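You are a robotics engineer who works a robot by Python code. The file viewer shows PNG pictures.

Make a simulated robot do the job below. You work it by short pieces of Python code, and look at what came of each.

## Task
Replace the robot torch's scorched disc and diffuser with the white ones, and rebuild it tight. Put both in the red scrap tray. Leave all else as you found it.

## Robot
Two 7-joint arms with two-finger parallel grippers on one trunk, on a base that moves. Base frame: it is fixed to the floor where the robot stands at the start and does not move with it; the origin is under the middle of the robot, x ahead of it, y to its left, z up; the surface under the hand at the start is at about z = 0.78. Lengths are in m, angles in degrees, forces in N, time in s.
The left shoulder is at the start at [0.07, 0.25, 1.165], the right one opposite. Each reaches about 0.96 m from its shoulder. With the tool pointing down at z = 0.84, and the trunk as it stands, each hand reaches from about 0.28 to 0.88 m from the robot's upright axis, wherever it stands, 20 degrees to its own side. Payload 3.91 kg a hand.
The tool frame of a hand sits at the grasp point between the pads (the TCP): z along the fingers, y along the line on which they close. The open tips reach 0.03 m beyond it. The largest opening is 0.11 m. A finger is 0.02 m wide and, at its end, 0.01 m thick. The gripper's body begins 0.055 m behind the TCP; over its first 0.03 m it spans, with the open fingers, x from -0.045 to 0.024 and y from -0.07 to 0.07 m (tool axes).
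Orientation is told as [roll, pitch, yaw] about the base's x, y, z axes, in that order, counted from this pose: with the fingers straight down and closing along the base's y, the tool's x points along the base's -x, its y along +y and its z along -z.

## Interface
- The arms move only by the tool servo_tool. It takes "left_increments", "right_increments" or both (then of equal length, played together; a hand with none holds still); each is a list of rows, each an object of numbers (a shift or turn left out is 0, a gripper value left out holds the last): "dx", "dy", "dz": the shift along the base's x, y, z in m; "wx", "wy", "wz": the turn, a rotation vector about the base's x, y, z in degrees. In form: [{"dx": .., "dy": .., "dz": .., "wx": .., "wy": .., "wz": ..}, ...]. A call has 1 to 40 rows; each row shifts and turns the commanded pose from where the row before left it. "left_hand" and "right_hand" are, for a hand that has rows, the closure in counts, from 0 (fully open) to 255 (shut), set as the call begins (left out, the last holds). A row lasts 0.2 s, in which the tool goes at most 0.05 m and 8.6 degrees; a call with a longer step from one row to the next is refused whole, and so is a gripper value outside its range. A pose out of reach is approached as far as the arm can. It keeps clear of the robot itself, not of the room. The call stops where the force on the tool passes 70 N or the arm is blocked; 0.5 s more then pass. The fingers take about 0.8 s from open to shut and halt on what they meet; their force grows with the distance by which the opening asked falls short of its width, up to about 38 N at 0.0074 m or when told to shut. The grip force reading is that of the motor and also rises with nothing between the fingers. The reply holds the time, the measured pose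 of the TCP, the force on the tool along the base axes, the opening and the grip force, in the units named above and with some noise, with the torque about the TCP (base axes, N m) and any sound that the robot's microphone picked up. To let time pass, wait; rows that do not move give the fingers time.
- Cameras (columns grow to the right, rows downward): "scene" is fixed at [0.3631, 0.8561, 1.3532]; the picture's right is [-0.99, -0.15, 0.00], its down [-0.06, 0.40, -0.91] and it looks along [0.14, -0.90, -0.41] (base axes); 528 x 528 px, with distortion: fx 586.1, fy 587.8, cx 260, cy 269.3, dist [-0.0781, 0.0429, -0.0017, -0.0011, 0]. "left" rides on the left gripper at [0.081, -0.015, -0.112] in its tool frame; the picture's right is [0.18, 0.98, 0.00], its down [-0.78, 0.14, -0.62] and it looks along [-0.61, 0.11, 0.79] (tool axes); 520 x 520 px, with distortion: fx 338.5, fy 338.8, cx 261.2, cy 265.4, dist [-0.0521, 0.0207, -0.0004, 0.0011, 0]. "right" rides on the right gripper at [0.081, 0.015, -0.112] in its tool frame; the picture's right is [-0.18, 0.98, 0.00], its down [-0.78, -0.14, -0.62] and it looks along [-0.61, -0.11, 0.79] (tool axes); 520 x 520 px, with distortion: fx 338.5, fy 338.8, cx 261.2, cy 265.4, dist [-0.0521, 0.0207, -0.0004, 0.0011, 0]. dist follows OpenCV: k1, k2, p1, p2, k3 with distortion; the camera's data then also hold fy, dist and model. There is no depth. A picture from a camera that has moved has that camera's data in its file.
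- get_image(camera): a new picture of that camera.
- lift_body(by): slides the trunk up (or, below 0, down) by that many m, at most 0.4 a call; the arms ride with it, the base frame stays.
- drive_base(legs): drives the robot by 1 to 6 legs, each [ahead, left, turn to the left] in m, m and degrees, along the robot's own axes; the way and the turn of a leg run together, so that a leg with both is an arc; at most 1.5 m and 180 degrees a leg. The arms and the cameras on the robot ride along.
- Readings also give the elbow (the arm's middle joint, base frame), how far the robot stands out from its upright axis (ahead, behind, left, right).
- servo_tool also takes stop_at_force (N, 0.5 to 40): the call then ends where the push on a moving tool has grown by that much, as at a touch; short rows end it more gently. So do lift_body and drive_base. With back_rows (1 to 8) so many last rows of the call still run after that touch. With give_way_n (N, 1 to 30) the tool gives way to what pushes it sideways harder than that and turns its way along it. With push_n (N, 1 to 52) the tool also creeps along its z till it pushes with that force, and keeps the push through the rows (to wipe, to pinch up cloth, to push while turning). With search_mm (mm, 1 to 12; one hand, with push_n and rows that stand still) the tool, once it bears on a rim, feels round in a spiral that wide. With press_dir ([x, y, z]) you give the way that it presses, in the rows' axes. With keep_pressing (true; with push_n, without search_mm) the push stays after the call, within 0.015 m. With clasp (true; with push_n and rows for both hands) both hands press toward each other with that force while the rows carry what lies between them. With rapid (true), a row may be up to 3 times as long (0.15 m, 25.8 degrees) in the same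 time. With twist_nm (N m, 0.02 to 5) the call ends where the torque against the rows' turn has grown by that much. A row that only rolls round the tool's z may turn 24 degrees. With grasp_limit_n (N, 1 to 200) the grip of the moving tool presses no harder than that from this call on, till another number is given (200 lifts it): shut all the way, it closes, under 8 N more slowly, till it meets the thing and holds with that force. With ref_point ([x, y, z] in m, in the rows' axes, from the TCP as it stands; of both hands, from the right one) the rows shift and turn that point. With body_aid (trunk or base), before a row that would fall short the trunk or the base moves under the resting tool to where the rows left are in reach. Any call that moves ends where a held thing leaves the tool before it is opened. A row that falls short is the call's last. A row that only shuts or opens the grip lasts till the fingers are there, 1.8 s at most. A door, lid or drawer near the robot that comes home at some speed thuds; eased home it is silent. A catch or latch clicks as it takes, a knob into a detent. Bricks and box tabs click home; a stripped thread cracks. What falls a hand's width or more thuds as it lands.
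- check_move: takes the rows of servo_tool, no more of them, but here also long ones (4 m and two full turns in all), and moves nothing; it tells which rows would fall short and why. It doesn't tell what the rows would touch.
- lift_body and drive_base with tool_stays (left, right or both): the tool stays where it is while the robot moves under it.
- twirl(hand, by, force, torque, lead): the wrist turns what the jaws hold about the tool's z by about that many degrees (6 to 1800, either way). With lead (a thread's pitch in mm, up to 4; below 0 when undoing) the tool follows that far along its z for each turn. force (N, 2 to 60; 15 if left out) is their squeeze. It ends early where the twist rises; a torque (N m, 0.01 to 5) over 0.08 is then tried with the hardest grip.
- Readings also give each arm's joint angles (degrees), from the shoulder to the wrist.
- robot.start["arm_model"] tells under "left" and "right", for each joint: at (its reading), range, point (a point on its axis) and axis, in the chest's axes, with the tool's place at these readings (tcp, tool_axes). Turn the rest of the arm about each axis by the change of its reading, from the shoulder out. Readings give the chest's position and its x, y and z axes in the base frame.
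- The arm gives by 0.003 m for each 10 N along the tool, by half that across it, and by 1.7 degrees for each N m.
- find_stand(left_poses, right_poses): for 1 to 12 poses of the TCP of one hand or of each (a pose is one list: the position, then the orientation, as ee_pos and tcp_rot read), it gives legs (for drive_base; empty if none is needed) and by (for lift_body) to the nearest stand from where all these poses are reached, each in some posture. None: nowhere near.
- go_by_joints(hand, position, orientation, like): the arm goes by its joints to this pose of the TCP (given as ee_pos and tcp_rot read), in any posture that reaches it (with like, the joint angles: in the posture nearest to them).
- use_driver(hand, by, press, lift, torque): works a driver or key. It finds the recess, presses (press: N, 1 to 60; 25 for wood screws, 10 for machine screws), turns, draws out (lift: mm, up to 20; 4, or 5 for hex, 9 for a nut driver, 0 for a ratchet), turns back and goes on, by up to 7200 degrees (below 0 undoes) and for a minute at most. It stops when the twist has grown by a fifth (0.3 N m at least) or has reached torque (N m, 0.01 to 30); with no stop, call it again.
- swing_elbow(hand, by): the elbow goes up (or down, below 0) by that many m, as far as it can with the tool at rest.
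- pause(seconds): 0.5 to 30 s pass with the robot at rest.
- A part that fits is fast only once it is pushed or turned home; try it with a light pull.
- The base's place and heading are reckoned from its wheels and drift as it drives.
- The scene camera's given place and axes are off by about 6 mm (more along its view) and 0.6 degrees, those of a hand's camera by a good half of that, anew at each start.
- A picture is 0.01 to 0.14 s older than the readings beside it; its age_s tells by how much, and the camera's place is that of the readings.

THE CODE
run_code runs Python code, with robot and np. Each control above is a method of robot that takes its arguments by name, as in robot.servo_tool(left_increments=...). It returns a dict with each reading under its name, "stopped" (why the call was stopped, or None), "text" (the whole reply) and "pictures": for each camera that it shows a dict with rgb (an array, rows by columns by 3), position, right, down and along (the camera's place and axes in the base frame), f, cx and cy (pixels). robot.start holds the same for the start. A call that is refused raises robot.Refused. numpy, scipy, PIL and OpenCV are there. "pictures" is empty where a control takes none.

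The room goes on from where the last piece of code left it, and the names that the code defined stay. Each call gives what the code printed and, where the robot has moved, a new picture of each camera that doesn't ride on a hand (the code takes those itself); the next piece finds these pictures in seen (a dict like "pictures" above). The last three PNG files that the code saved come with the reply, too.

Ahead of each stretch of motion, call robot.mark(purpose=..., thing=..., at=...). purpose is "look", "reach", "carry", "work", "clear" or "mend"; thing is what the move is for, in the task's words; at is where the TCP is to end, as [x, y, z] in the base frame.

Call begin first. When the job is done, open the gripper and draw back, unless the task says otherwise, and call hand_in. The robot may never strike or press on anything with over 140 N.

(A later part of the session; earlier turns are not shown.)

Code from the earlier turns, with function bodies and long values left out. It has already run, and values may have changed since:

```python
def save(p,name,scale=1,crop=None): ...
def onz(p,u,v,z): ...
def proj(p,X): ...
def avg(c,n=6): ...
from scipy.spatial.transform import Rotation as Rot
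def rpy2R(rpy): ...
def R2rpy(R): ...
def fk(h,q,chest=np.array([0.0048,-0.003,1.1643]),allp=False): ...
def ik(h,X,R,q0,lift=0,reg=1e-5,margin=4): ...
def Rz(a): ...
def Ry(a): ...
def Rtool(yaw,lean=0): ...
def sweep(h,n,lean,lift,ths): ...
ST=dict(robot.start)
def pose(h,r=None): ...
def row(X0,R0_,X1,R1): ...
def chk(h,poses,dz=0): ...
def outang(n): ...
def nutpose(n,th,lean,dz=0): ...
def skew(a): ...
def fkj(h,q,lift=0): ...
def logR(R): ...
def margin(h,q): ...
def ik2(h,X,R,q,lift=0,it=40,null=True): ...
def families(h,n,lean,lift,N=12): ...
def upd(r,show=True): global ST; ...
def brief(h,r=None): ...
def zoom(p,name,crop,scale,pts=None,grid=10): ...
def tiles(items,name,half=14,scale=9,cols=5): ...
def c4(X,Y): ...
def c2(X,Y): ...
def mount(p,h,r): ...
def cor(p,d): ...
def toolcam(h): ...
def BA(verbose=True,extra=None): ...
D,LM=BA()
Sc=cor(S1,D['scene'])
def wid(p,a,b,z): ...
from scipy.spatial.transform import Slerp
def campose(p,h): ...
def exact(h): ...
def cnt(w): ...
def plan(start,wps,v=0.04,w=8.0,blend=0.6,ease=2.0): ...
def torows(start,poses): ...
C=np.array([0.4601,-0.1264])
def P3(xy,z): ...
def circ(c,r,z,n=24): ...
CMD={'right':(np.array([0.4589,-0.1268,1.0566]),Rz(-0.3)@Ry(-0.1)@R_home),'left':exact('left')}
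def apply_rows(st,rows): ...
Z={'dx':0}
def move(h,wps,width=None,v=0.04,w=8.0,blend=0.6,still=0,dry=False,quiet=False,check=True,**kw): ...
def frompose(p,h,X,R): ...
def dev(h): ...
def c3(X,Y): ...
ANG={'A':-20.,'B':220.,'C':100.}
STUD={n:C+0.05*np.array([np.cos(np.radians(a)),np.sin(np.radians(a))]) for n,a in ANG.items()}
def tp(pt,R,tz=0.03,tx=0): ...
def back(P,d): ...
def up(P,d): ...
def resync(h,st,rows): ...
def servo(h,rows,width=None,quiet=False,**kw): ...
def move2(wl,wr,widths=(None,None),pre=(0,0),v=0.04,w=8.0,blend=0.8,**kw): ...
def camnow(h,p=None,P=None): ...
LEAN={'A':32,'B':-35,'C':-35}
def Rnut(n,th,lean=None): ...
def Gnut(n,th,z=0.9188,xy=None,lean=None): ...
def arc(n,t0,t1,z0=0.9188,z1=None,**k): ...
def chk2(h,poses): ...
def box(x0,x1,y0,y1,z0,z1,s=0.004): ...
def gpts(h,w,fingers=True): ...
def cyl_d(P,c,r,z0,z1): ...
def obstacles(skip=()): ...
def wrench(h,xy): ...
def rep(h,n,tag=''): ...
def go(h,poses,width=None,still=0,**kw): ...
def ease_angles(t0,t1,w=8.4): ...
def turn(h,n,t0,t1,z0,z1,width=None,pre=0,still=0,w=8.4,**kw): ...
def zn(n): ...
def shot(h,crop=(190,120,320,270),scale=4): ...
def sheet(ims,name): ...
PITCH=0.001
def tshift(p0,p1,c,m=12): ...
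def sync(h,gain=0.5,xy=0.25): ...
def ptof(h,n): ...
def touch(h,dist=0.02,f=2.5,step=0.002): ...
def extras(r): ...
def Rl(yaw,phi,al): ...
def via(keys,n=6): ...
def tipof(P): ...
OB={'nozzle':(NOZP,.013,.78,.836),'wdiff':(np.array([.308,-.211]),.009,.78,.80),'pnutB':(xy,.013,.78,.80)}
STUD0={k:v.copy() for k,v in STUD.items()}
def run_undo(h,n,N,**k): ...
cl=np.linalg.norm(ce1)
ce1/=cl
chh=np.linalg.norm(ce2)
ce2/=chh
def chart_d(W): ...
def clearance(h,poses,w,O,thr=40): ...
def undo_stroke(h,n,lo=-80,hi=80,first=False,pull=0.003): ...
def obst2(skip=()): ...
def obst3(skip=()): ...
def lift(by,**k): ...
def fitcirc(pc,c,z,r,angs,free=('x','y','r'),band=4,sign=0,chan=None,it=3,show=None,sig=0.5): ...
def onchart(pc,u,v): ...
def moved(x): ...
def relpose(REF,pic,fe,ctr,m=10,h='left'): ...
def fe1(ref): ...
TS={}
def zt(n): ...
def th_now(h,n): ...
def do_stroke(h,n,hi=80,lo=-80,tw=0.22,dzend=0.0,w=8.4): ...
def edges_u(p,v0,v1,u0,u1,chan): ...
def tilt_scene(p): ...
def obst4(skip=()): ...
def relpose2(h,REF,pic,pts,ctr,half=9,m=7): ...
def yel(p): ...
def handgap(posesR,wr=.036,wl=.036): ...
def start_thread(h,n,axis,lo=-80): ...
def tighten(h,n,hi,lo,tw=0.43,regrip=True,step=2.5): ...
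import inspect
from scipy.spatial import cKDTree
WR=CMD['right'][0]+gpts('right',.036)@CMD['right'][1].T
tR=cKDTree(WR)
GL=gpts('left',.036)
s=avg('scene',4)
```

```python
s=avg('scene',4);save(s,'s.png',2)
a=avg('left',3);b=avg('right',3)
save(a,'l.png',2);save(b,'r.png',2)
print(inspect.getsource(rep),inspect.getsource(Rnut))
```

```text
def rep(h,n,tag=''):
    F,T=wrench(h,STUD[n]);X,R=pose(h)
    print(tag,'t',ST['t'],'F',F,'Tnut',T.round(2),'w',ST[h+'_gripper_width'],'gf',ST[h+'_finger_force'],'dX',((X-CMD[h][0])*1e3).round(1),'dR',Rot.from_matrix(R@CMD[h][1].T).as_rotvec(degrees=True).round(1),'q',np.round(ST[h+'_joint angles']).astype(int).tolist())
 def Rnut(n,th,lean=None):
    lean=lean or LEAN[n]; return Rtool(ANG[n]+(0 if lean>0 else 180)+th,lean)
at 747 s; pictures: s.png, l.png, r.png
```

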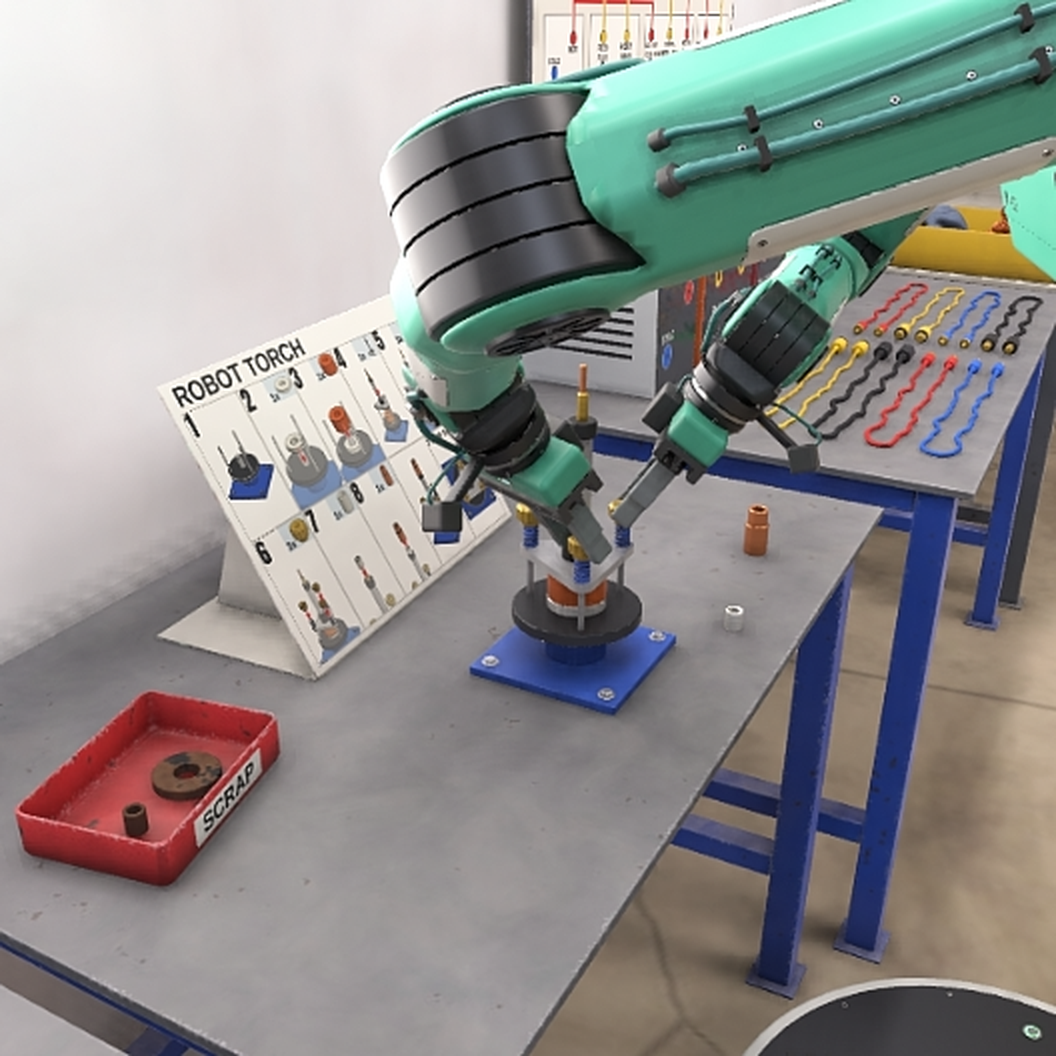

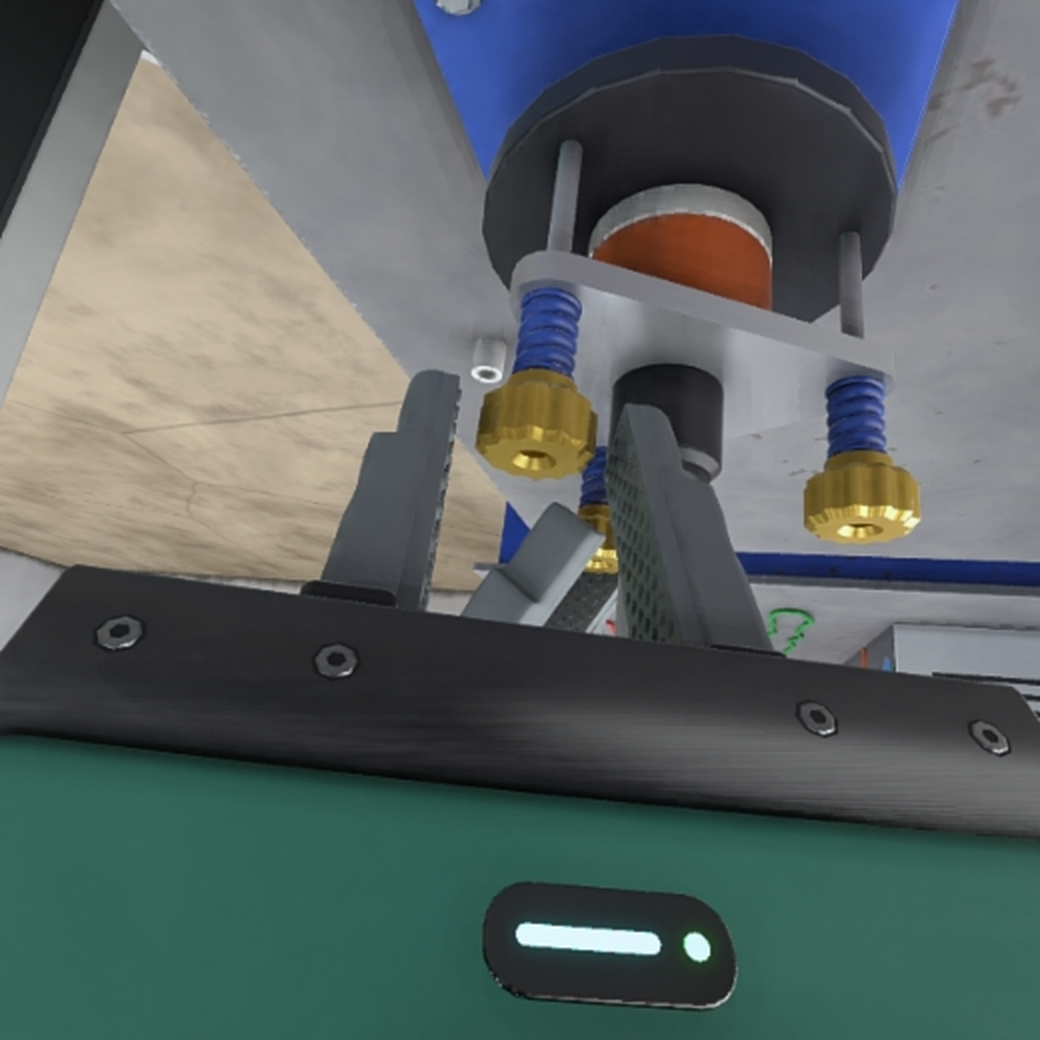

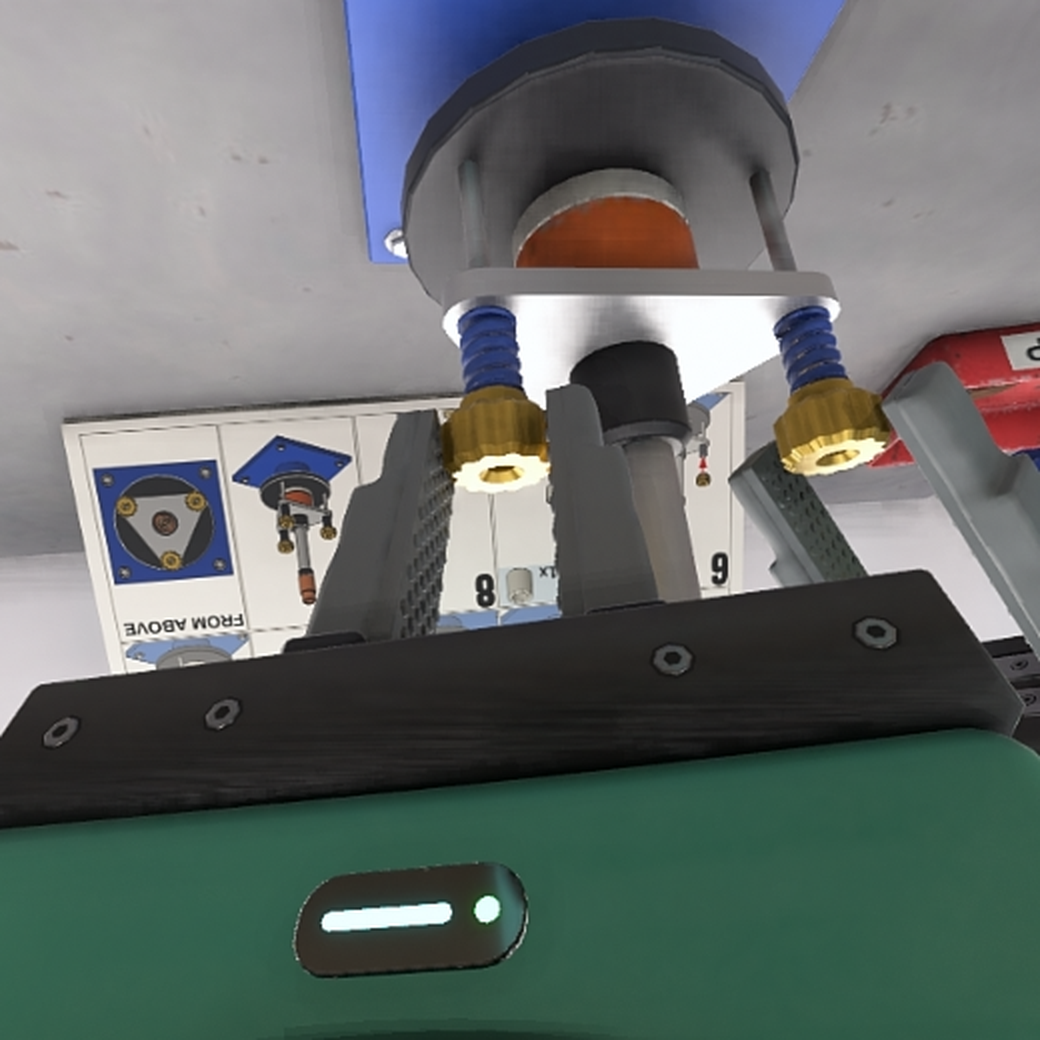

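```python
print(chk2('left',arc('C',-53,-5,zt('C'))+arc('C',-5,-80,zt('C'))))
robot.mark(purpose='work',thing='left thumb nut of the torch',at=Gnut('C',-50,zt('C'))[0].round(4).tolist())
r=tighten('left','C',-5,-80)
print(r['text'][:600])
rep('right','B','right')
```

```text
every row is in reach
grip t 750.3 F [ 0.3 -0.2  1.9] Tnut [ 0.07 -0.08  0.07] w 0.0255 gf 38.7 dX [-2.5  0.5  1.6] dR [0.1 0.9 0.1] q [74, 21, -117, 104, 58, -29, 13]
  >> ['stopped in row 23 (left hand): the torque grew by the amount asked; the commanded pose is now the measured one']
turned 54.5 t 757.8 F [ 1.8 -0.8  0.9] Tnut [-0.03 -0.12 -0.29] w 0.0243 gf 38.0 dX [-1.8  0.8 -0.3] dR [ 0.3  0.4 -0. ] q [74, 13, -111, 84, 115, -54, -83]
tilt (291.01, 290.78)
t: 757.8
left_ee_pos: [0.461, -0.0671, 0.9449]
left_tcp_rot: [-0.6, -35.1, -139.2]
left_contact_force: [1.8, -0.8, 0.9]
left_ft_torque: [-0.06, -0.15, -0.26]
left_gripper_width: 0.0243
left_finger_force: 38.0
left_joint angles: [73.8, 13.1, -110.9, 83.5, 114.9, -54.2, -83.4]
left_elbow: [0.4447, 0.323, 1.2659]
right_ee_pos: [0.4053, -0.1573, 0.9439]
right_tcp_rot: [0.3, -35.1, -3.4]
right_contact_force: [0.9, 3.7, 0.1]
right_ft_torque: [-0.35, 0.02, -0.16]
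right_gripper_width: 0.0242
right_finger_force: 38.3
right_joint angles: [25.1, 43.3, -75.4, 128.3, -0.4, -85.7, 82.2]
right_elbow: [0.2038
right t 757.8 F [0.9 3.7 0.1] Tnut [-0.42  0.04 -0.22] w 0.0242 gf 38.3 dX [-0.9  0.2 -0.3] dR [ 0.2 -0.1  0.3] q [25, 43, -75, 128, 0, -86, 82]
at 758 s; pictures: scene, l.png
```

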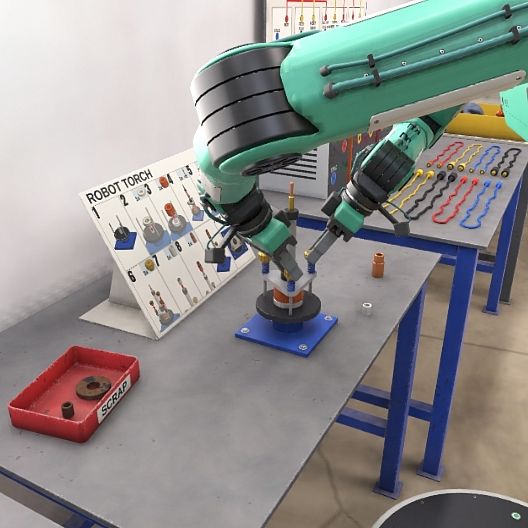

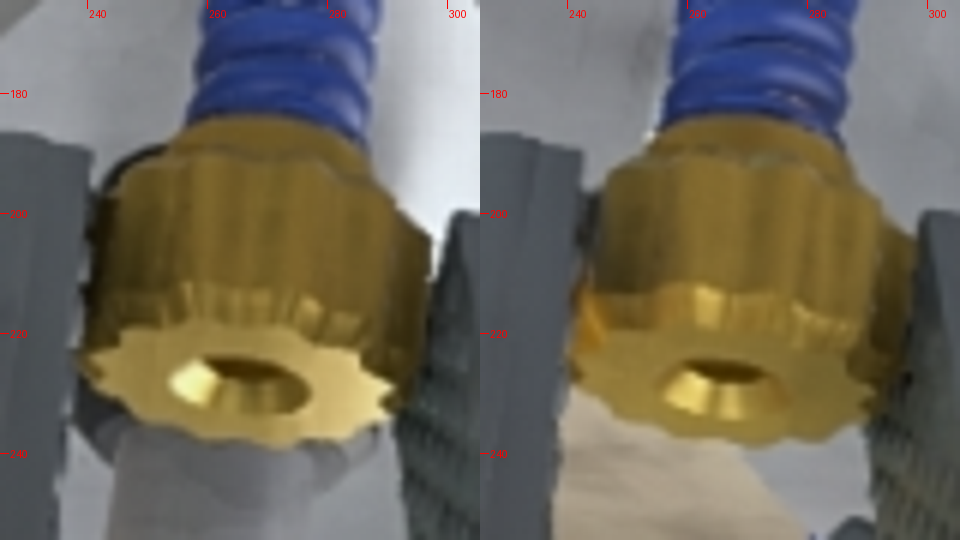

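```python
def nip(h,n,goal=0.5,lo=-80,step=1.5):
    T0=np.mean([wrench(h,STUD[n])[1][2]]);z=ptof(h,n)[2];t0=th_now(h,n);p0=avg(h,3)
    a=np.arange(t0-step,lo-.01,-step)
    r=go(h,[Gnut(n,t,z-PITCH*(t0-t)/360,xy=ptof(h,n)[:2]) for t in a],twist_nm=round(goal+T0,3))
    d=t0-th_now(h,n);TS[n]['turned']+=d;rep(h,n,'from %.2f turned %.1f'%(T0,d))
    p1=avg(h,3);c=(210,170,290,260) if h=='right' else (226,165,306,255)
    sheet([zoom(q,None,c,6,None,20) for q in (p0,p1)],'r.png' if h=='right' else 'l.png')
    return r
robot.mark(purpose='work',thing='left thumb nut of the torch',at=Gnut('C',-70,zt('C'))[0].round(4).tolist())
r=nip('left','C')
robot.mark(purpose='work',thing='near thumb nut of the torch',at=Gnut('B',-55,zt('B'))[0].round(4).tolist())
r=nip('right','B')
print('tilt',tilt_scene(avg('scene',6)),TS)
```

```text
  >> ['stopped in row 3 (left hand): the torque grew by the amount asked; the commanded pose is now the measured one']
from -0.29 turned 0.2 t 758.7 F [1.6 0.4 0.2] Tnut [-0.2   0.16 -0.14] w 0.0243 gf 38.4 dX [-1.8  0.9 -0.3] dR [ 0.2  0.5 -0. ] q [74, 13, -111, 83, 115, -54, -84]
  >> ['stopped in row 3 (right hand): the torque grew by the amount asked; the commanded pose is now the measured one']
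from -0.12 turned 0.7 t 759.5 F [-1.  -0.9  1.3] Tnut [-0.08 -0.03 -0.34] w 0.0242 gf 38.3 dX [-0.9  0.3 -0.3] dR [ 0.2 -0.1  0. ] q [25, 43, -75, 128, 0, -86, 83]
tilt (291.02, 290.8) {'A': {'z': np.float64(0.9224499999999991), 'turned': np.float64(1119.999999999999)}, 'C': {'z': np.float64(0.9220625000000005), 'turned': np.float64(1148.1000000000004)}, 'B': {'z': np.float64(0.9210374999999993), 'turned': np.float64(1122.5524642890964)}}
at 760 s; pictures: scene, l.png, r.png
```

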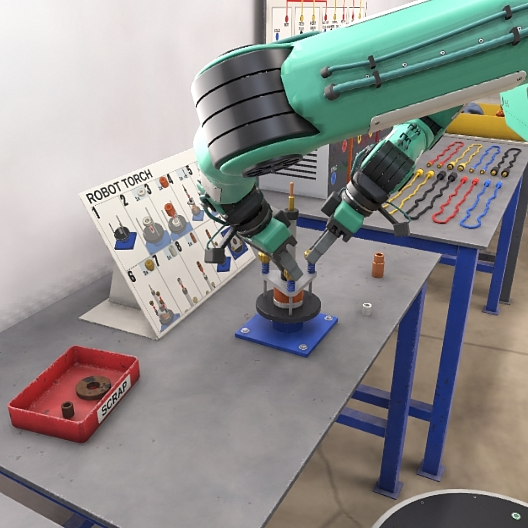

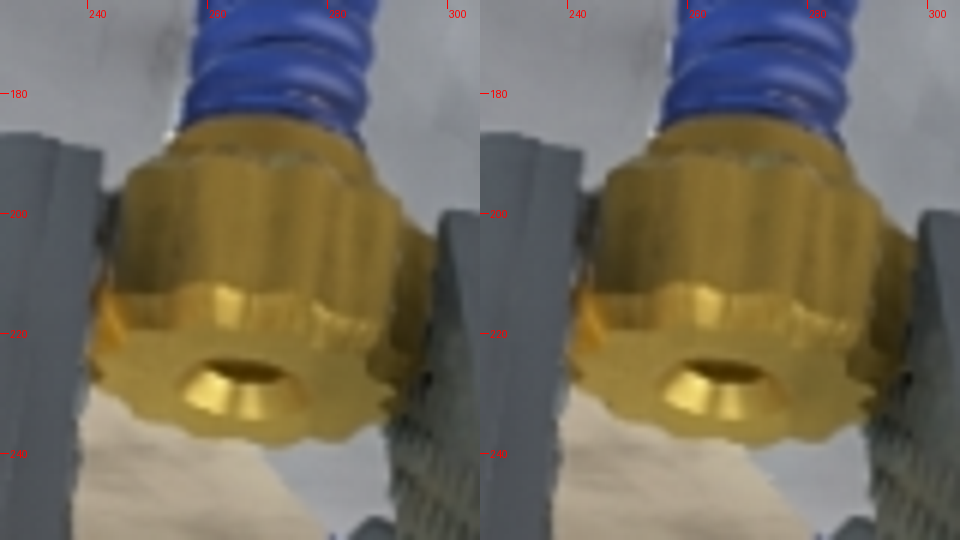

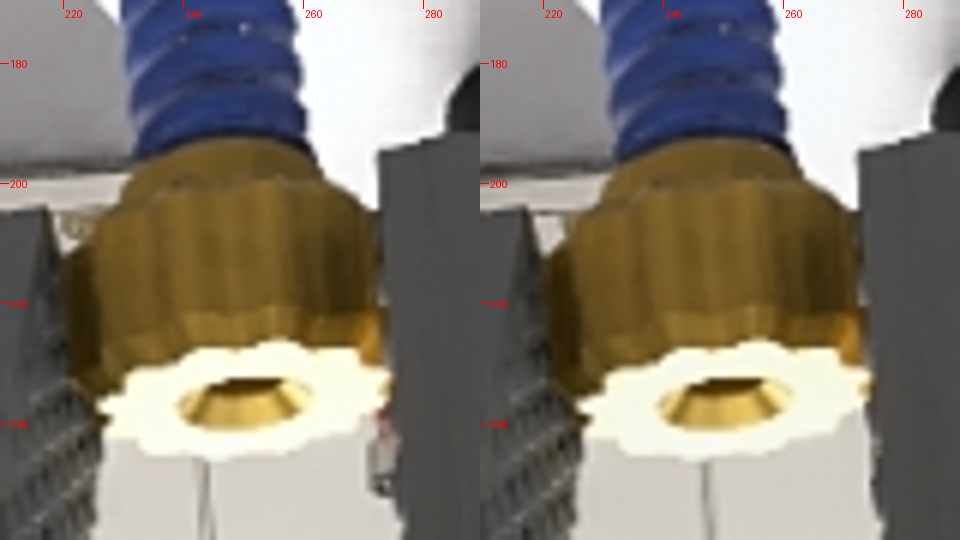

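```python
rs=[robot.get_image(camera='scene') for i in range(12)]
print(rs[0].keys())
for h,n in (('left','C'),('right','B')):
    if h+'_ft_torque' in rs[0]:
        T=np.array([r[h+'_ft_torque'] for r in rs]);F=np.array([r[h+'_contact_force'] for r in rs])
        rr=CMD[h][0]-P3(STUD[n],.924);Tn=T+np.cross(rr,F)
        print(h,Tn.mean(0).round(3),Tn.std(0).round(3),F.mean(0).round(2),Tn[:,2].round(2))
print([r['t'] for r in rs] if 't' in rs[0] else None)
```

```text
dict_keys(['stopped', 'text', 'taken', 'pictures'])
None
at 760 s; pictures: none, as the robot has not moved
```

```python
robot.mark(purpose='work',thing='left thumb nut of the torch',at=Gnut('C',-66,zt('C'))[0].round(4).tolist())
h,n='left','C';z=ptof(h,n)[2];t0=th_now(h,n);xy=ptof(h,n)[:2]
a=np.arange(t0-1.5,-80.01,-1.5)
r=go(h,[Gnut(n,t,z-PITCH*(t0-t)/360,xy=xy) for t in a],twist_nm=0.36)
d=t0-th_now(h,n);TS[n]['turned']+=d;rep(h,n,'turned %.1f'%d);rep('right','B','right')
print('tilt',tilt_scene(avg('scene',6)))
p1=avg(h,3);zoom(p1,'l.png',(226,165,306,255),6,None,20)
```

```text
>> ['stopped in row 2 (left hand): the torque grew by the amount asked; the commanded pose is now the measured one']
turned 0.7 t 760.4 F [ 1.1 -0.8  0.4] Tnut [ 0.21  0.04 -0.19] w 0.0243 gf 38.1 dX [-1.8  0.9 -0.4] dR [ 0.2  0.5 -0. ] q [73, 13, -110, 83, 115, -55, -84]
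right t 760.4 F [ 1.3  1.5 -0.2] Tnut [ 0.16 -0.05  0.25] w 0.0242 gf 37.7 dX [-0.9  0.2 -0.2] dR [ 0.2 -0.   0.2] q [25, 43, -75, 128, 0, -86, 82]
tilt (291.0, 290.78)
at 760 s; pictures: scene, l.png
```

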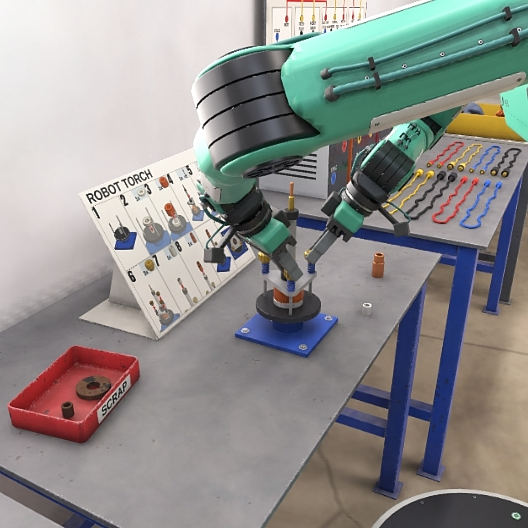

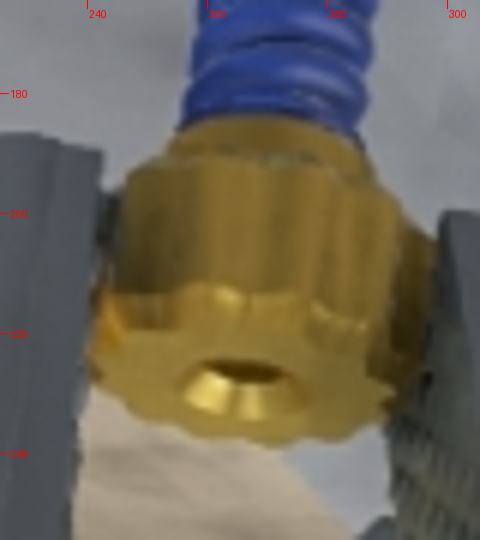

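```python
r=upd(robot.pause(seconds=1.0))
print(r['text'])
```

```text
t: 761.4
left_ee_pos: [0.4612, -0.0672, 0.9448]
left_tcp_rot: [-0.6, -35.3, -139.8]
left_contact_force: [1.0, -2.0, -0.2]
left_mean force: [0.41, -0.28, 0.14]
left_ft_torque: [0.01, -0.24, -0.11]
left_gripper_width: 0.0243
left_finger_force: 37.9
left_joint angles: [73.4, 13.0, -110.4, 83.2, 114.6, -55.0, -84.0]
left_elbow: [0.4444, 0.3232, 1.2653]
right_ee_pos: [0.4053, -0.1571, 0.944]
right_tcp_rot: [0.3, -35.0, -4.2]
right_contact_force: [0.9, 2.3, 0.5]
right_mean force: [0.35, -0.25, 0.73]
right_ft_torque: [-0.43, 0.07, -0.14]
right_gripper_width: 0.0242
right_finger_force: 37.7
right_joint angles: [24.8, 43.0, -75.0, 128.2, -0.4, -86.3, 82.5]
right_elbow: [0.2046, -0.5094, 1.1091]
trunk travel left (down, up): [-0.819, 0.121]
robot x, y, heading: [0.0006, -0.0031, -0.1]
stands out: [0.613, 0.29, 0.4, 0.586]
chest position: [0.0041, -0.0012, 1.3839]
chest axes: [[1.0, 0.0, -0.0035], [0.0, 1.0, 0.0008], [0.0035, -0.0008, 1.0]]
at 761 s; pictures: scene
```

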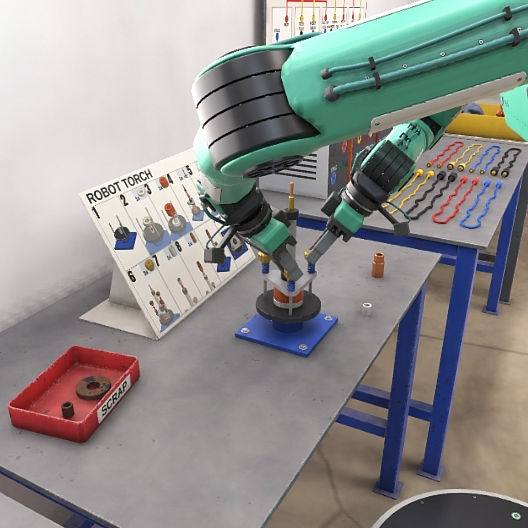

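```python
def meanT(h,n,k=10):
    Ts=[];Fs=[]
    for i in range(k):
        upd(robot.servo_tool(**{h+'_increments':[Z]}));F,T=wrench(h,STUD[n]);Ts.append(T);Fs.append(F)
    Ts=np.array(Ts);print(' meanT',Ts.mean(0).round(2),'sd',Ts.std(0).round(2),'Tz',Ts[:,2].round(2),'F',np.mean(Fs,0).round(1),'w',ST[h+'_gripper_width'],'t',ST['t']);return Ts.mean(0)
def plain(h,n,by,step=1.25,k=8):
    z=ptof(h,n)[2];t0=th_now(h,n);xy=ptof(h,n)[:2];p0=avg(h,4)
    a=np.linspace(t0,t0-by,int(np.ceil(by/step))+1)[1:]
    r=go(h,[Gnut(n,t,z-PITCH*(t0-t)/360,xy=xy) for t in a])
    TS[n]['turned']+=by;rep(h,n,'th %.1f'%th_now(h,n));T=meanT(h,n,k)
    p1=avg(h,4);c=(210,170,290,260) if h=='right' else (226,165,306,255)
    sheet([zoom(q,None,c,6,None,20) for q in (p0,p1)],'r.png' if h=='right' else 'l.png')
    return T,p0,p1
robot.mark(purpose='work',thing='left thumb nut of the torch',at=Gnut('C',-65,zt('C'))[0].round(4).tolist())
T,pa,pb=plain('left','C',5)
print('tilt',tilt_scene(avg('scene',6)))
```

```text
th -65.4 t 762.4 F [-1.4  1.8 -0.4] Tnut [-0.05 -0.04  0.58] w 0.0243 gf 38.2 dX [-0.3  2.1 -0.4] dR [0.3 0.6 1.6] q [73, 12, -110, 82, 115, -58, -88]
 meanT [-0.08 -0.07  0.27] sd [0.25 0.14 0.1 ] Tz [0.43 0.39 0.3  0.15 0.32 0.19 0.17 0.18] F [-1.1  1.3  0. ] w 0.0243 t 764.8
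tilt (291.02, 290.79)
at 765 s; pictures: scene, l.png
```

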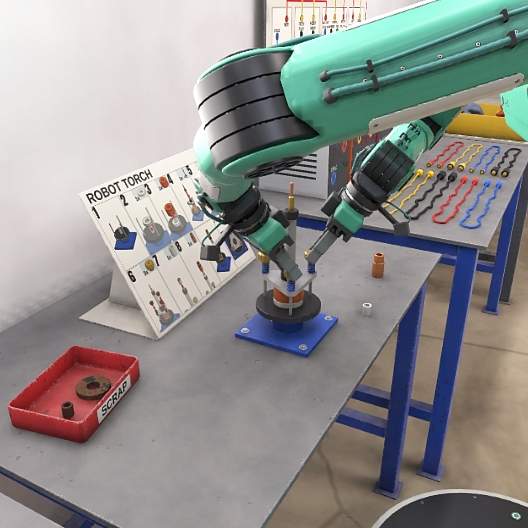

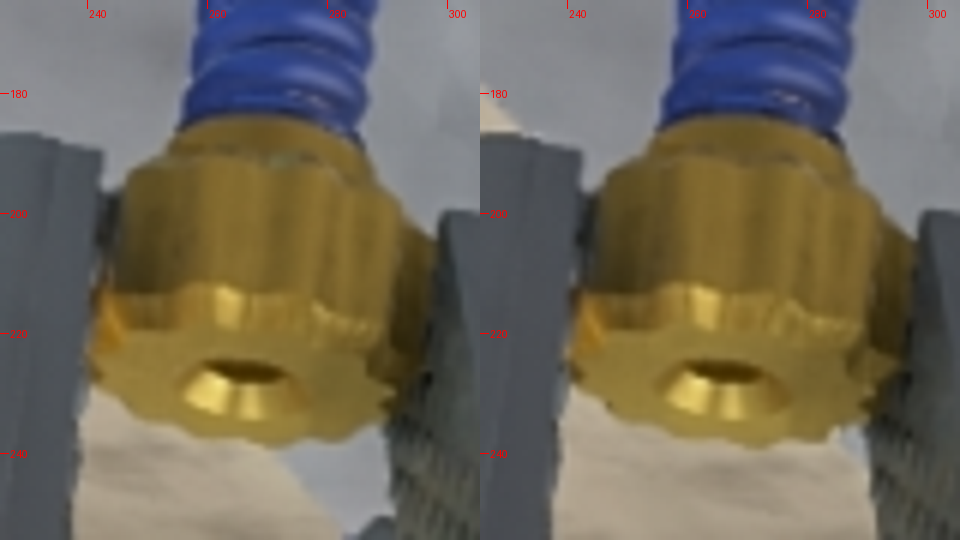

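```python
robot.mark(purpose='work',thing='near thumb nut of the torch',at=Gnut('B',-49,zt('B'))[0].round(4).tolist())
T,pa2,pb2=plain('right','B',5,k=3)
print('tilt',tilt_scene(avg('scene',6)))
```

```text
th -49.2 t 766.0 F [-0.6  2.   0.9] Tnut [-0.27  0.07  0.42] w 0.0242 gf 37.7 dX [-1.  -0.5 -0.9] dR [ 0.2 -0.   1.2] q [24, 41, -74, 128, -1, -90, 85]
 meanT [ 0.05 -0.05  0.33] sd [0.12 0.04 0.02] Tz [0.32 0.31 0.35] F [-2.5  0.6  0.9] w 0.0242 t 766.9
tilt (291.02, 290.81)
at 767 s; pictures: scene, r.png
```

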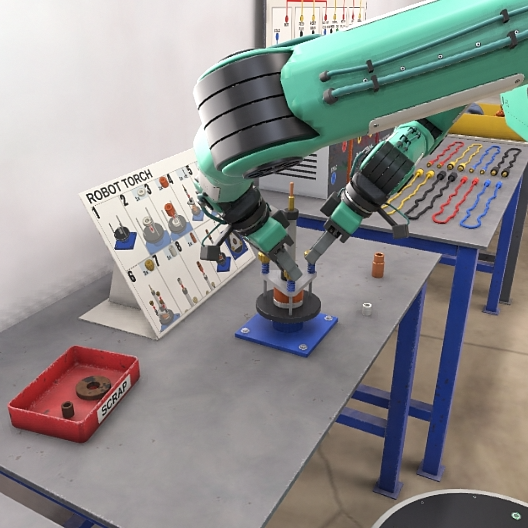

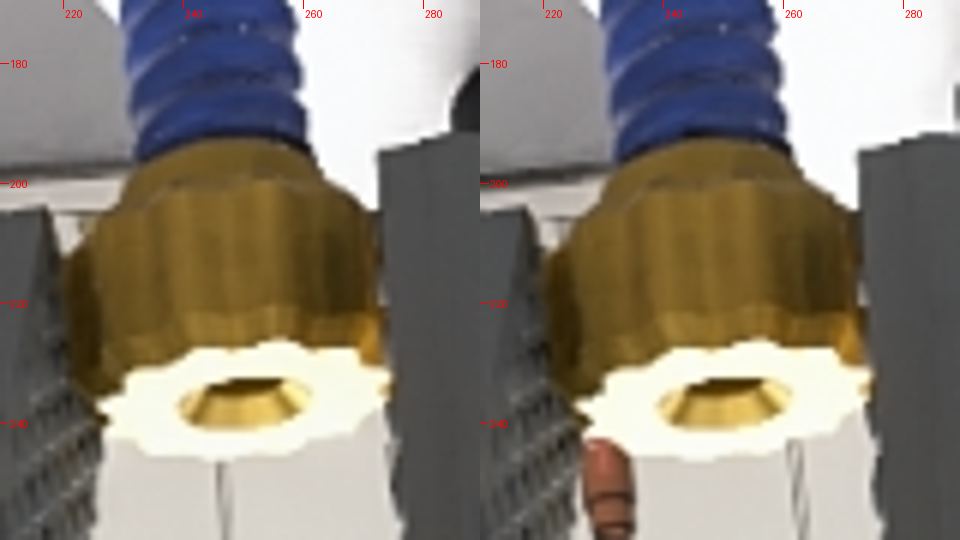

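```python
robot.mark(purpose='work',thing='near thumb nut of the torch',at=Gnut('B',-56,zt('B'))[0].round(4).tolist())
T,pa2,pb2=plain('right','B',7,step=1.75,k=2)
print('tilt',tilt_scene(avg('scene',6)),TS)
```

```text
th -56.2 t 768.2 F [-0.2  2.1 -0.1] Tnut [-0.18  0.02  0.57] w 0.0243 gf 38.0 dX [-0.9  0.3 -0.1] dR [ 0.1 -0.1  1.3] q [23, 38, -72, 127, -2, -95, 89]
 meanT [ 0.14 -0.19  0.51] sd [0.04 0.02 0.01] Tz [0.53 0.5 ] F [-1.1  1.   0.3] w 0.0243 t 768.7
tilt (291.01, 290.79) {'A': {'z': np.float64(0.9224499999999991), 'turned': np.float64(1119.999999999999)}, 'C': {'z': np.float64(0.9220625000000005), 'turned': np.float64(1153.7750000000003)}, 'B': {'z': np.float64(0.9210374999999993), 'turned': np.float64(1134.5524642890964)}}
at 769 s; pictures: scene, r.png
```

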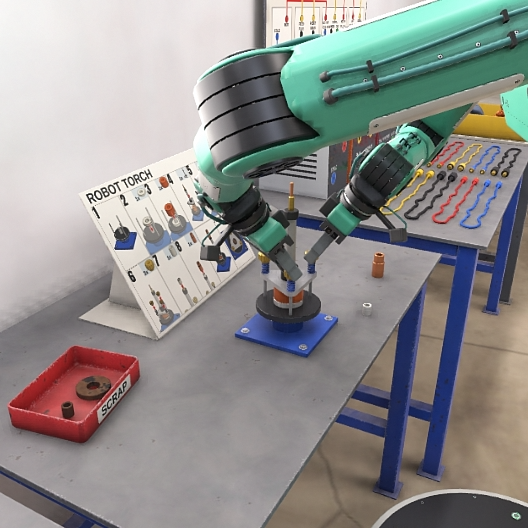

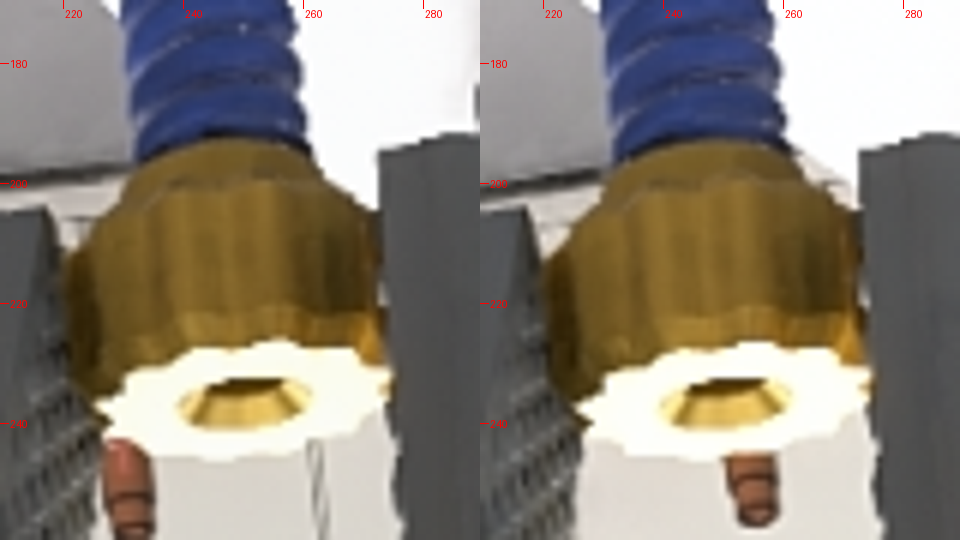

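```python
zA=zt('A');print(zA)
for lean in (-35,-32,-30):
  for th in (85,80,70,60,40,20,10,0):
    P=Gnut('A',th,zA,lean=lean)
    print(lean,th,clearance('left',[P],.036,obstacles(('nutA',)),thr=60))
print(robot.start['arm_model']['left'])
```

```text
0.919338888888888
-35 85 {'tube': 3.0, 'hub': 6.4, 'collar': 6.2, 'tip': 14.7, 'plate': 26.3, 'nutB': 44.2, 'nutC': 28.5}
-35 80 {'tube': 5.6, 'hub': 7.4, 'collar': 9.9, 'tip': 18.4, 'plate': 26.3, 'nutB': 45.3, 'nutC': 29.3}
-35 70 {'tube': 8.3, 'hub': 9.6, 'collar': 17.2, 'tip': 25.7, 'plate': 26.3, 'nutB': 48.4, 'nutC': 32.3}
-35 60 {'tube': 9.4, 'hub': 11.8, 'collar': 24.4, 'tip': 32.9, 'plate': 26.3, 'nutB': 52.4, 'nutC': 36.0}
-35 40 {'tube': 16.7, 'hub': 16.7, 'collar': 37.2, 'tip': 45.7, 'plate': 26.3, 'nutC': 41.1}
-35 20 {'tube': 24.9, 'hub': 22.8, 'collar': 45.4, 'tip': 53.9, 'plate': 26.3, 'nutC': 43.6}
-35 10 {'tube': 28.3, 'hub': 25.7, 'collar': 47.6, 'tip': 56.1, 'plate': 26.3, 'nutB': 56.5, 'nutC': 46.6}
-35 0 {'tube': 31.6, 'hub': 28.6, 'collar': 48.2, 'tip': 56.7, 'plate': 26.3, 'nutB': 51.9, 'nutC': 50.6}
-32 85 {'tube': 2.1, 'hub': 6.5, 'collar': 1.6, 'tip': 9.9, 'plate': 26.6, 'nutB': 43.9, 'nutC': 29.1}
-32 80 {'tube': 4.5, 'hub': 7.5, 'collar': 4.9, 'tip': 13.3, 'plate': 26.6, 'nutB': 45.0, 'nutC': 29.6}
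-32 70 {'tube': 8.2, 'hub': 9.4, 'collar': 11.9, 'tip': 20.4, 'plate': 26.6, 'nutB': 48.1, 'nutC': 32.4}
-32 60 {'tube': 9.1, 'hub': 11.4, 'collar': 19.0, 'tip': 27.5, 'plate': 26.6, 'nutB': 52.1, 'nutC': 36.0}
-32 40 {'tube': 16.3, 'hub': 16.0, 'collar': 31.8, 'tip': 40.3, 'plate': 26.6, 'nutC': 41.0}
-32 20 {'tube': 24.5, 'hub': 22.2, 'collar': 40.0, 'tip': 48.5, 'plate': 26.6, 'nutC': 43.3}
-32 10 {'tube': 27.9, 'hub': 25.1, 'collar': 42.2, 'tip': 50.7, 'plate': 26.6, 'nutB': 56.2, 'nutC': 46.3}
-32 0 {'tube': 31.3, 'hub': 28.1, 'collar': 42.8, 'tip': 51.3, 'plate': 26.6, 'nutB': 51.6, 'nutC': 50.2}
-30 85 {'tube': 1.6, 'hub': 6.5, 'collar': 1.0, 'tip': 7.1, 'plate': 26.8, 'nutB': 43.8, 'nutC': 29.5}
-30 80 {'tube': 3.7, 'hub': 7.5, 'collar': 1.9, 'tip': 10.1, 'plate': 26.8, 'nutB': 44.8, 'nutC': 29.9}
-30 70 {'tube': 8.1, 'hub': 9.3, 'collar': 8.4, 'tip': 16.9, 'plate': 26.8, 'nutB': 47.9, 'nutC': 32.5}
-30 60 {'tube': 9.0, 'hub': 11.2, 'collar': 15.4, 'tip': 23.9, 'plate': 26.8, 'nutB': 51.9, 'nutC': 35.9}
-30 40 {'tube': 16.1, 'hub': 15.6, 'collar': 28.2, 'tip': 36.6, 'plate': 26.8, 'nutC': 41.0}
-30 20 {'tube': 24.3, 'hub': 21.8, 'collar': 36.4, 'tip': 44.9, 'plate': 26.8, 'nutB': 59.9, 'nutC': 43.1}
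-30 10 {'tube': 27.7, 'hub': 24.7, 'collar': 38.6, 'tip': 47.0, 'plate': 26.8, 'nutB': 55.9, 'nutC': 46.1}
-30 0 {'tube': 31.0, 'hub': 27.7, 'collar': 39.2, 'tip': 47.7, 'plate': 26.8, 'nutB': 51.4, 'nutC': 50.0}
{'at': [108.59, 14.29, -74.27, 66.72, 99.59, -115.23, 57.13], 'range': [[-66.0, 170.0], [-23.0, 147.0], [-147.0, 147.0], [2.0, 144.0], [-164.0, 164.0], [-115.0, 115.0], [-172.0, 172.0]], 'point': [[0.066, 0.1761, 0.0003], [0.066, 0.2517, 0.0002], [0.1761, 0.2813, 0.0376], [0.4357, 0.3319, 0.1316], [0.5094, 0.254, 0.1856], [0.6324, 0.0632, 0.294], [0.6327, 0.0631, 0.239]], 'axis': [[0.0, -1.0, 0.0014], [-0.322, 0.0014, 0.9467], [-0.9174, -0.2473, -0.3117], [0.3733, -0.264, -0.8893], [-0.489, 0.7586, -0.4305], [-0.8395, -0.5433, -0.0038], [-0.0058, 0.0018, 1.0]], 'slides': [False, False, False, False, False, False, False], 'tcp': [0.6335, 0.0628, 0.104], 'tool_axes': [[-1.0, -0.0008, -0.0058], [-0.0008, 1.0, -0.0018], [0.0058, -0.0018, -1.0]]}
at 769 s; pictures: none, as the robot has not moved
```

```python
print(LM['ch1'],ce1,ce2,cl,chh)
LEANA_old=LEAN['A']
def GA(th,z,xy=None): return Gnut('A',th,z,xy=xy,lean=-35)
Pc=CMD['left']
thC=th_now('left','C')
# out of C: back along the tool and up
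w1=up(back(Pc,0.018),0.008)
PA=GA(62,zA)
w3=up(back(PA,0.018),0.008)
mid=((w1[0]+w3[0])/2+np.array([0.012,0.014,0.004]),Slerp([0,1],Rot.from_matrix([w1[1],w3[1]]))(0.5).as_matrix())
wpsL=[w1+(0.015,),mid+(0.025,),w3+(0.025,),PA+(0.012,)]
pl=plan(Pc,wpsL,0.03,8,0.8)
print(len(pl),clearance('left',pl[3:-3],.036,obstacles(),thr=200))
print(clearance('left',pl,.036,obstacles(),thr=200))
st=[GA(t,zA) for t in np.arange(62,-11,-4)]
print(clearance('left',st,.036,obstacles(('nutA',)),thr=200))
print(chk2('left',pl+st))
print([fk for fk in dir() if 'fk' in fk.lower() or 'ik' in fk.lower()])
```

```text
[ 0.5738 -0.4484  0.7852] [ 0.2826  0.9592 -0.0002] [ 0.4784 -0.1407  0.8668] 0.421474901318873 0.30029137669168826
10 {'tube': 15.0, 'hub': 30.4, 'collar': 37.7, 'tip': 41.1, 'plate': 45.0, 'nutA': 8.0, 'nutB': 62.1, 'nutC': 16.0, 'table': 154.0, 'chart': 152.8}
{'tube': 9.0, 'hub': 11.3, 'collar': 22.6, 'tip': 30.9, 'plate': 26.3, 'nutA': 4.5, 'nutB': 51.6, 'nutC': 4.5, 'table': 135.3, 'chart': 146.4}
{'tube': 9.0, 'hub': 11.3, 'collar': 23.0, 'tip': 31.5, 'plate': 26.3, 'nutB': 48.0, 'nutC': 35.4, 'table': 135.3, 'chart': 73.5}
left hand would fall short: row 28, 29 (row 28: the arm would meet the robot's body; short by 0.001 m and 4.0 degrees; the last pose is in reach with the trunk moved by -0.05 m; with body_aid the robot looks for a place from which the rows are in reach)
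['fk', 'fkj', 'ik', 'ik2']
at 769 s; pictures: scene
```

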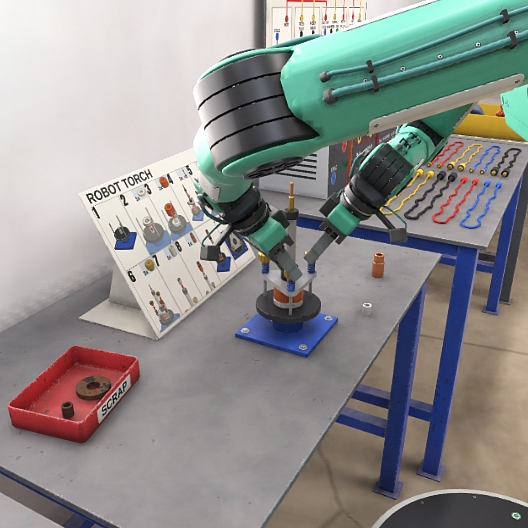

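```python
Pr=CMD['right']
Rd=Rtool(53)
WD=np.array([0.308,-0.211])
# where does the scene camera see the white diffuser now?
s=avg('scene',6);print(type(Sc),Sc.keys() if isinstance(Sc,dict) else '')
Scn={**Sc,'rgb':s['rgb']}
pts=np.vstack([proj(Scn,circ(WD,.0085,.80,12)),proj(Scn,circ(WD,.0085,.78,12))])
zoom(Scn,'z.png',(345,290,390,330),16,pts,10)
r1=up(back(Pr,0.018),0.008)
r2=tp([0.345,-0.195,0.925],Rl(15,164,20))
r3=tp(P3(WD,0.835),Rd)
wpsR=[r1+(0.015,),r2+(0.035,),r3+(0.03,)]
plr=plan(Pr,wpsR,0.03,8,0.8);print(len(plr))
O={**obstacles(),**OB,'basedisc':(C,.064,.78,.85)}
print(clearance('right',plr,.036,O,thr=100))
print(chk2('right',plr+[tp(P3(WD,0.788),Rd)]))
print([np.round(tipof(p),3).tolist() for p in plr])
```

```text
<class 'dict'> dict_keys(['position', 'right', 'down', 'along', 'f', 'cx', 'cy', 'fy', 'dist', 'model', 'age_s', 'rgb'])
14
{'tube': 13.8, 'hub': 16.1, 'collar': 30.1, 'tip': 38.5, 'plate': 28.0, 'nutA': 55.0, 'nutB': 4.5, 'nutC': 40.3, 'wdiff': 36.1, 'basedisc': 67.0, 'table': 55.0}
every row is in reach
[[0.422, -0.159, 0.923], [0.418, -0.158, 0.932], [0.409, -0.159, 0.939], [0.395, -0.166, 0.938], [0.38, -0.175, 0.934], [0.365, -0.183, 0.93], [0.351, -0.191, 0.925], [0.341, -0.196, 0.914], [0.334, -0.199, 0.898], [0.328, -0.202, 0.882], [0.321, -0.205, 0.866], [0.314, -0.208, 0.85], [0.31, -0.21, 0.839], [0.308, -0.211, 0.835]]
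at 769 s; pictures: scene, z.png
```

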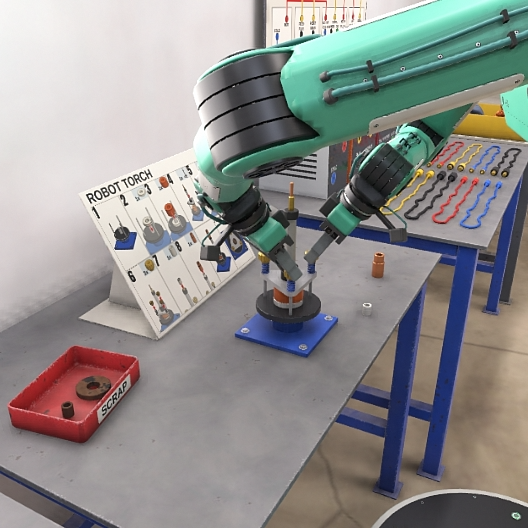

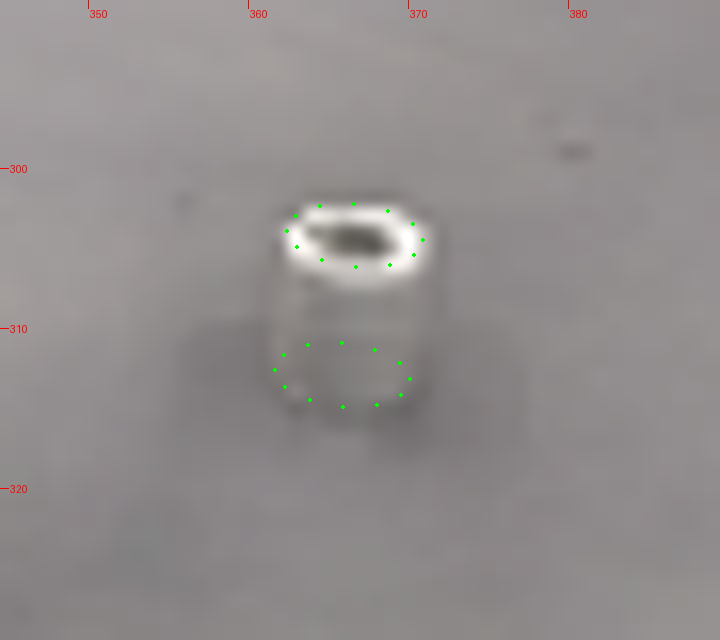

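```python
refC=pb
robot.mark(purpose='reach',thing='far thumb nut (left hand) and white diffuser (right hand)',at=PA[0].round(4).tolist())
r=move2(wpsL,wpsR,widths=(0.036,0.036),pre=(2,2),v=0.03,blend=0.8)
LEAN['A']=-35
pl_=avg('left',4);pr_=avg('right',4)
pcl=camnow('left',pl_);pcr=camnow('right',pr_)
zoom(pcl,'l.png',(180,110,360,290),5,np.vstack([proj(pcl,circ(STUD['A'],.0125,zA+.0095,16)),proj(pcl,circ(STUD['A'],.005,zA+.0095,8))]),20)
zoom(pcr,'r.png',(170,120,350,300),5,np.vstack([proj(pcr,circ(WD,.0085,.80,12)),proj(pcr,circ(WD,.0085,.78,12))]),20)
```

```text
L t 772.6 X [0.5139, -0.1328, 0.9456] rpy [-0.6, -35.1, -137.0] F [-0.4, -0.5, -0.3] T [0.0, -0.01, -0.01] w 0.0362 gf 0.0 q [72, 3, -107, 66, 118, -60, -87] 
   cmd [ 0.5165 -0.1328  0.9456] [   0.  -35. -138.] read-cmd [-2.6 -0.  -0. ] cam-cmd [-1.6 -0.7  0.9] rot [0.29 0.41 0.66] [0.19 0.38 0.59]
R t 772.6 X [0.3061, -0.2106, 0.8638] rpy [0.3, -0.1, 53.0] F [0.0, 0.3, -0.6] T [0.02, 0.0, 0.0] w 0.0356 gf 0.1 q [33, 52, -87, 123, 37, -75, 24] 
   cmd [ 0.308 -0.211  0.865] [ 0.  0. 53.] read-cmd [-1.9  0.4 -1.2] cam-cmd [-1.2 -0.5 -0.7] rot [0.26 0.18 0.  ] [0.35 0.14 0.09]
at 773 s; pictures: scene, l.png, r.png
```

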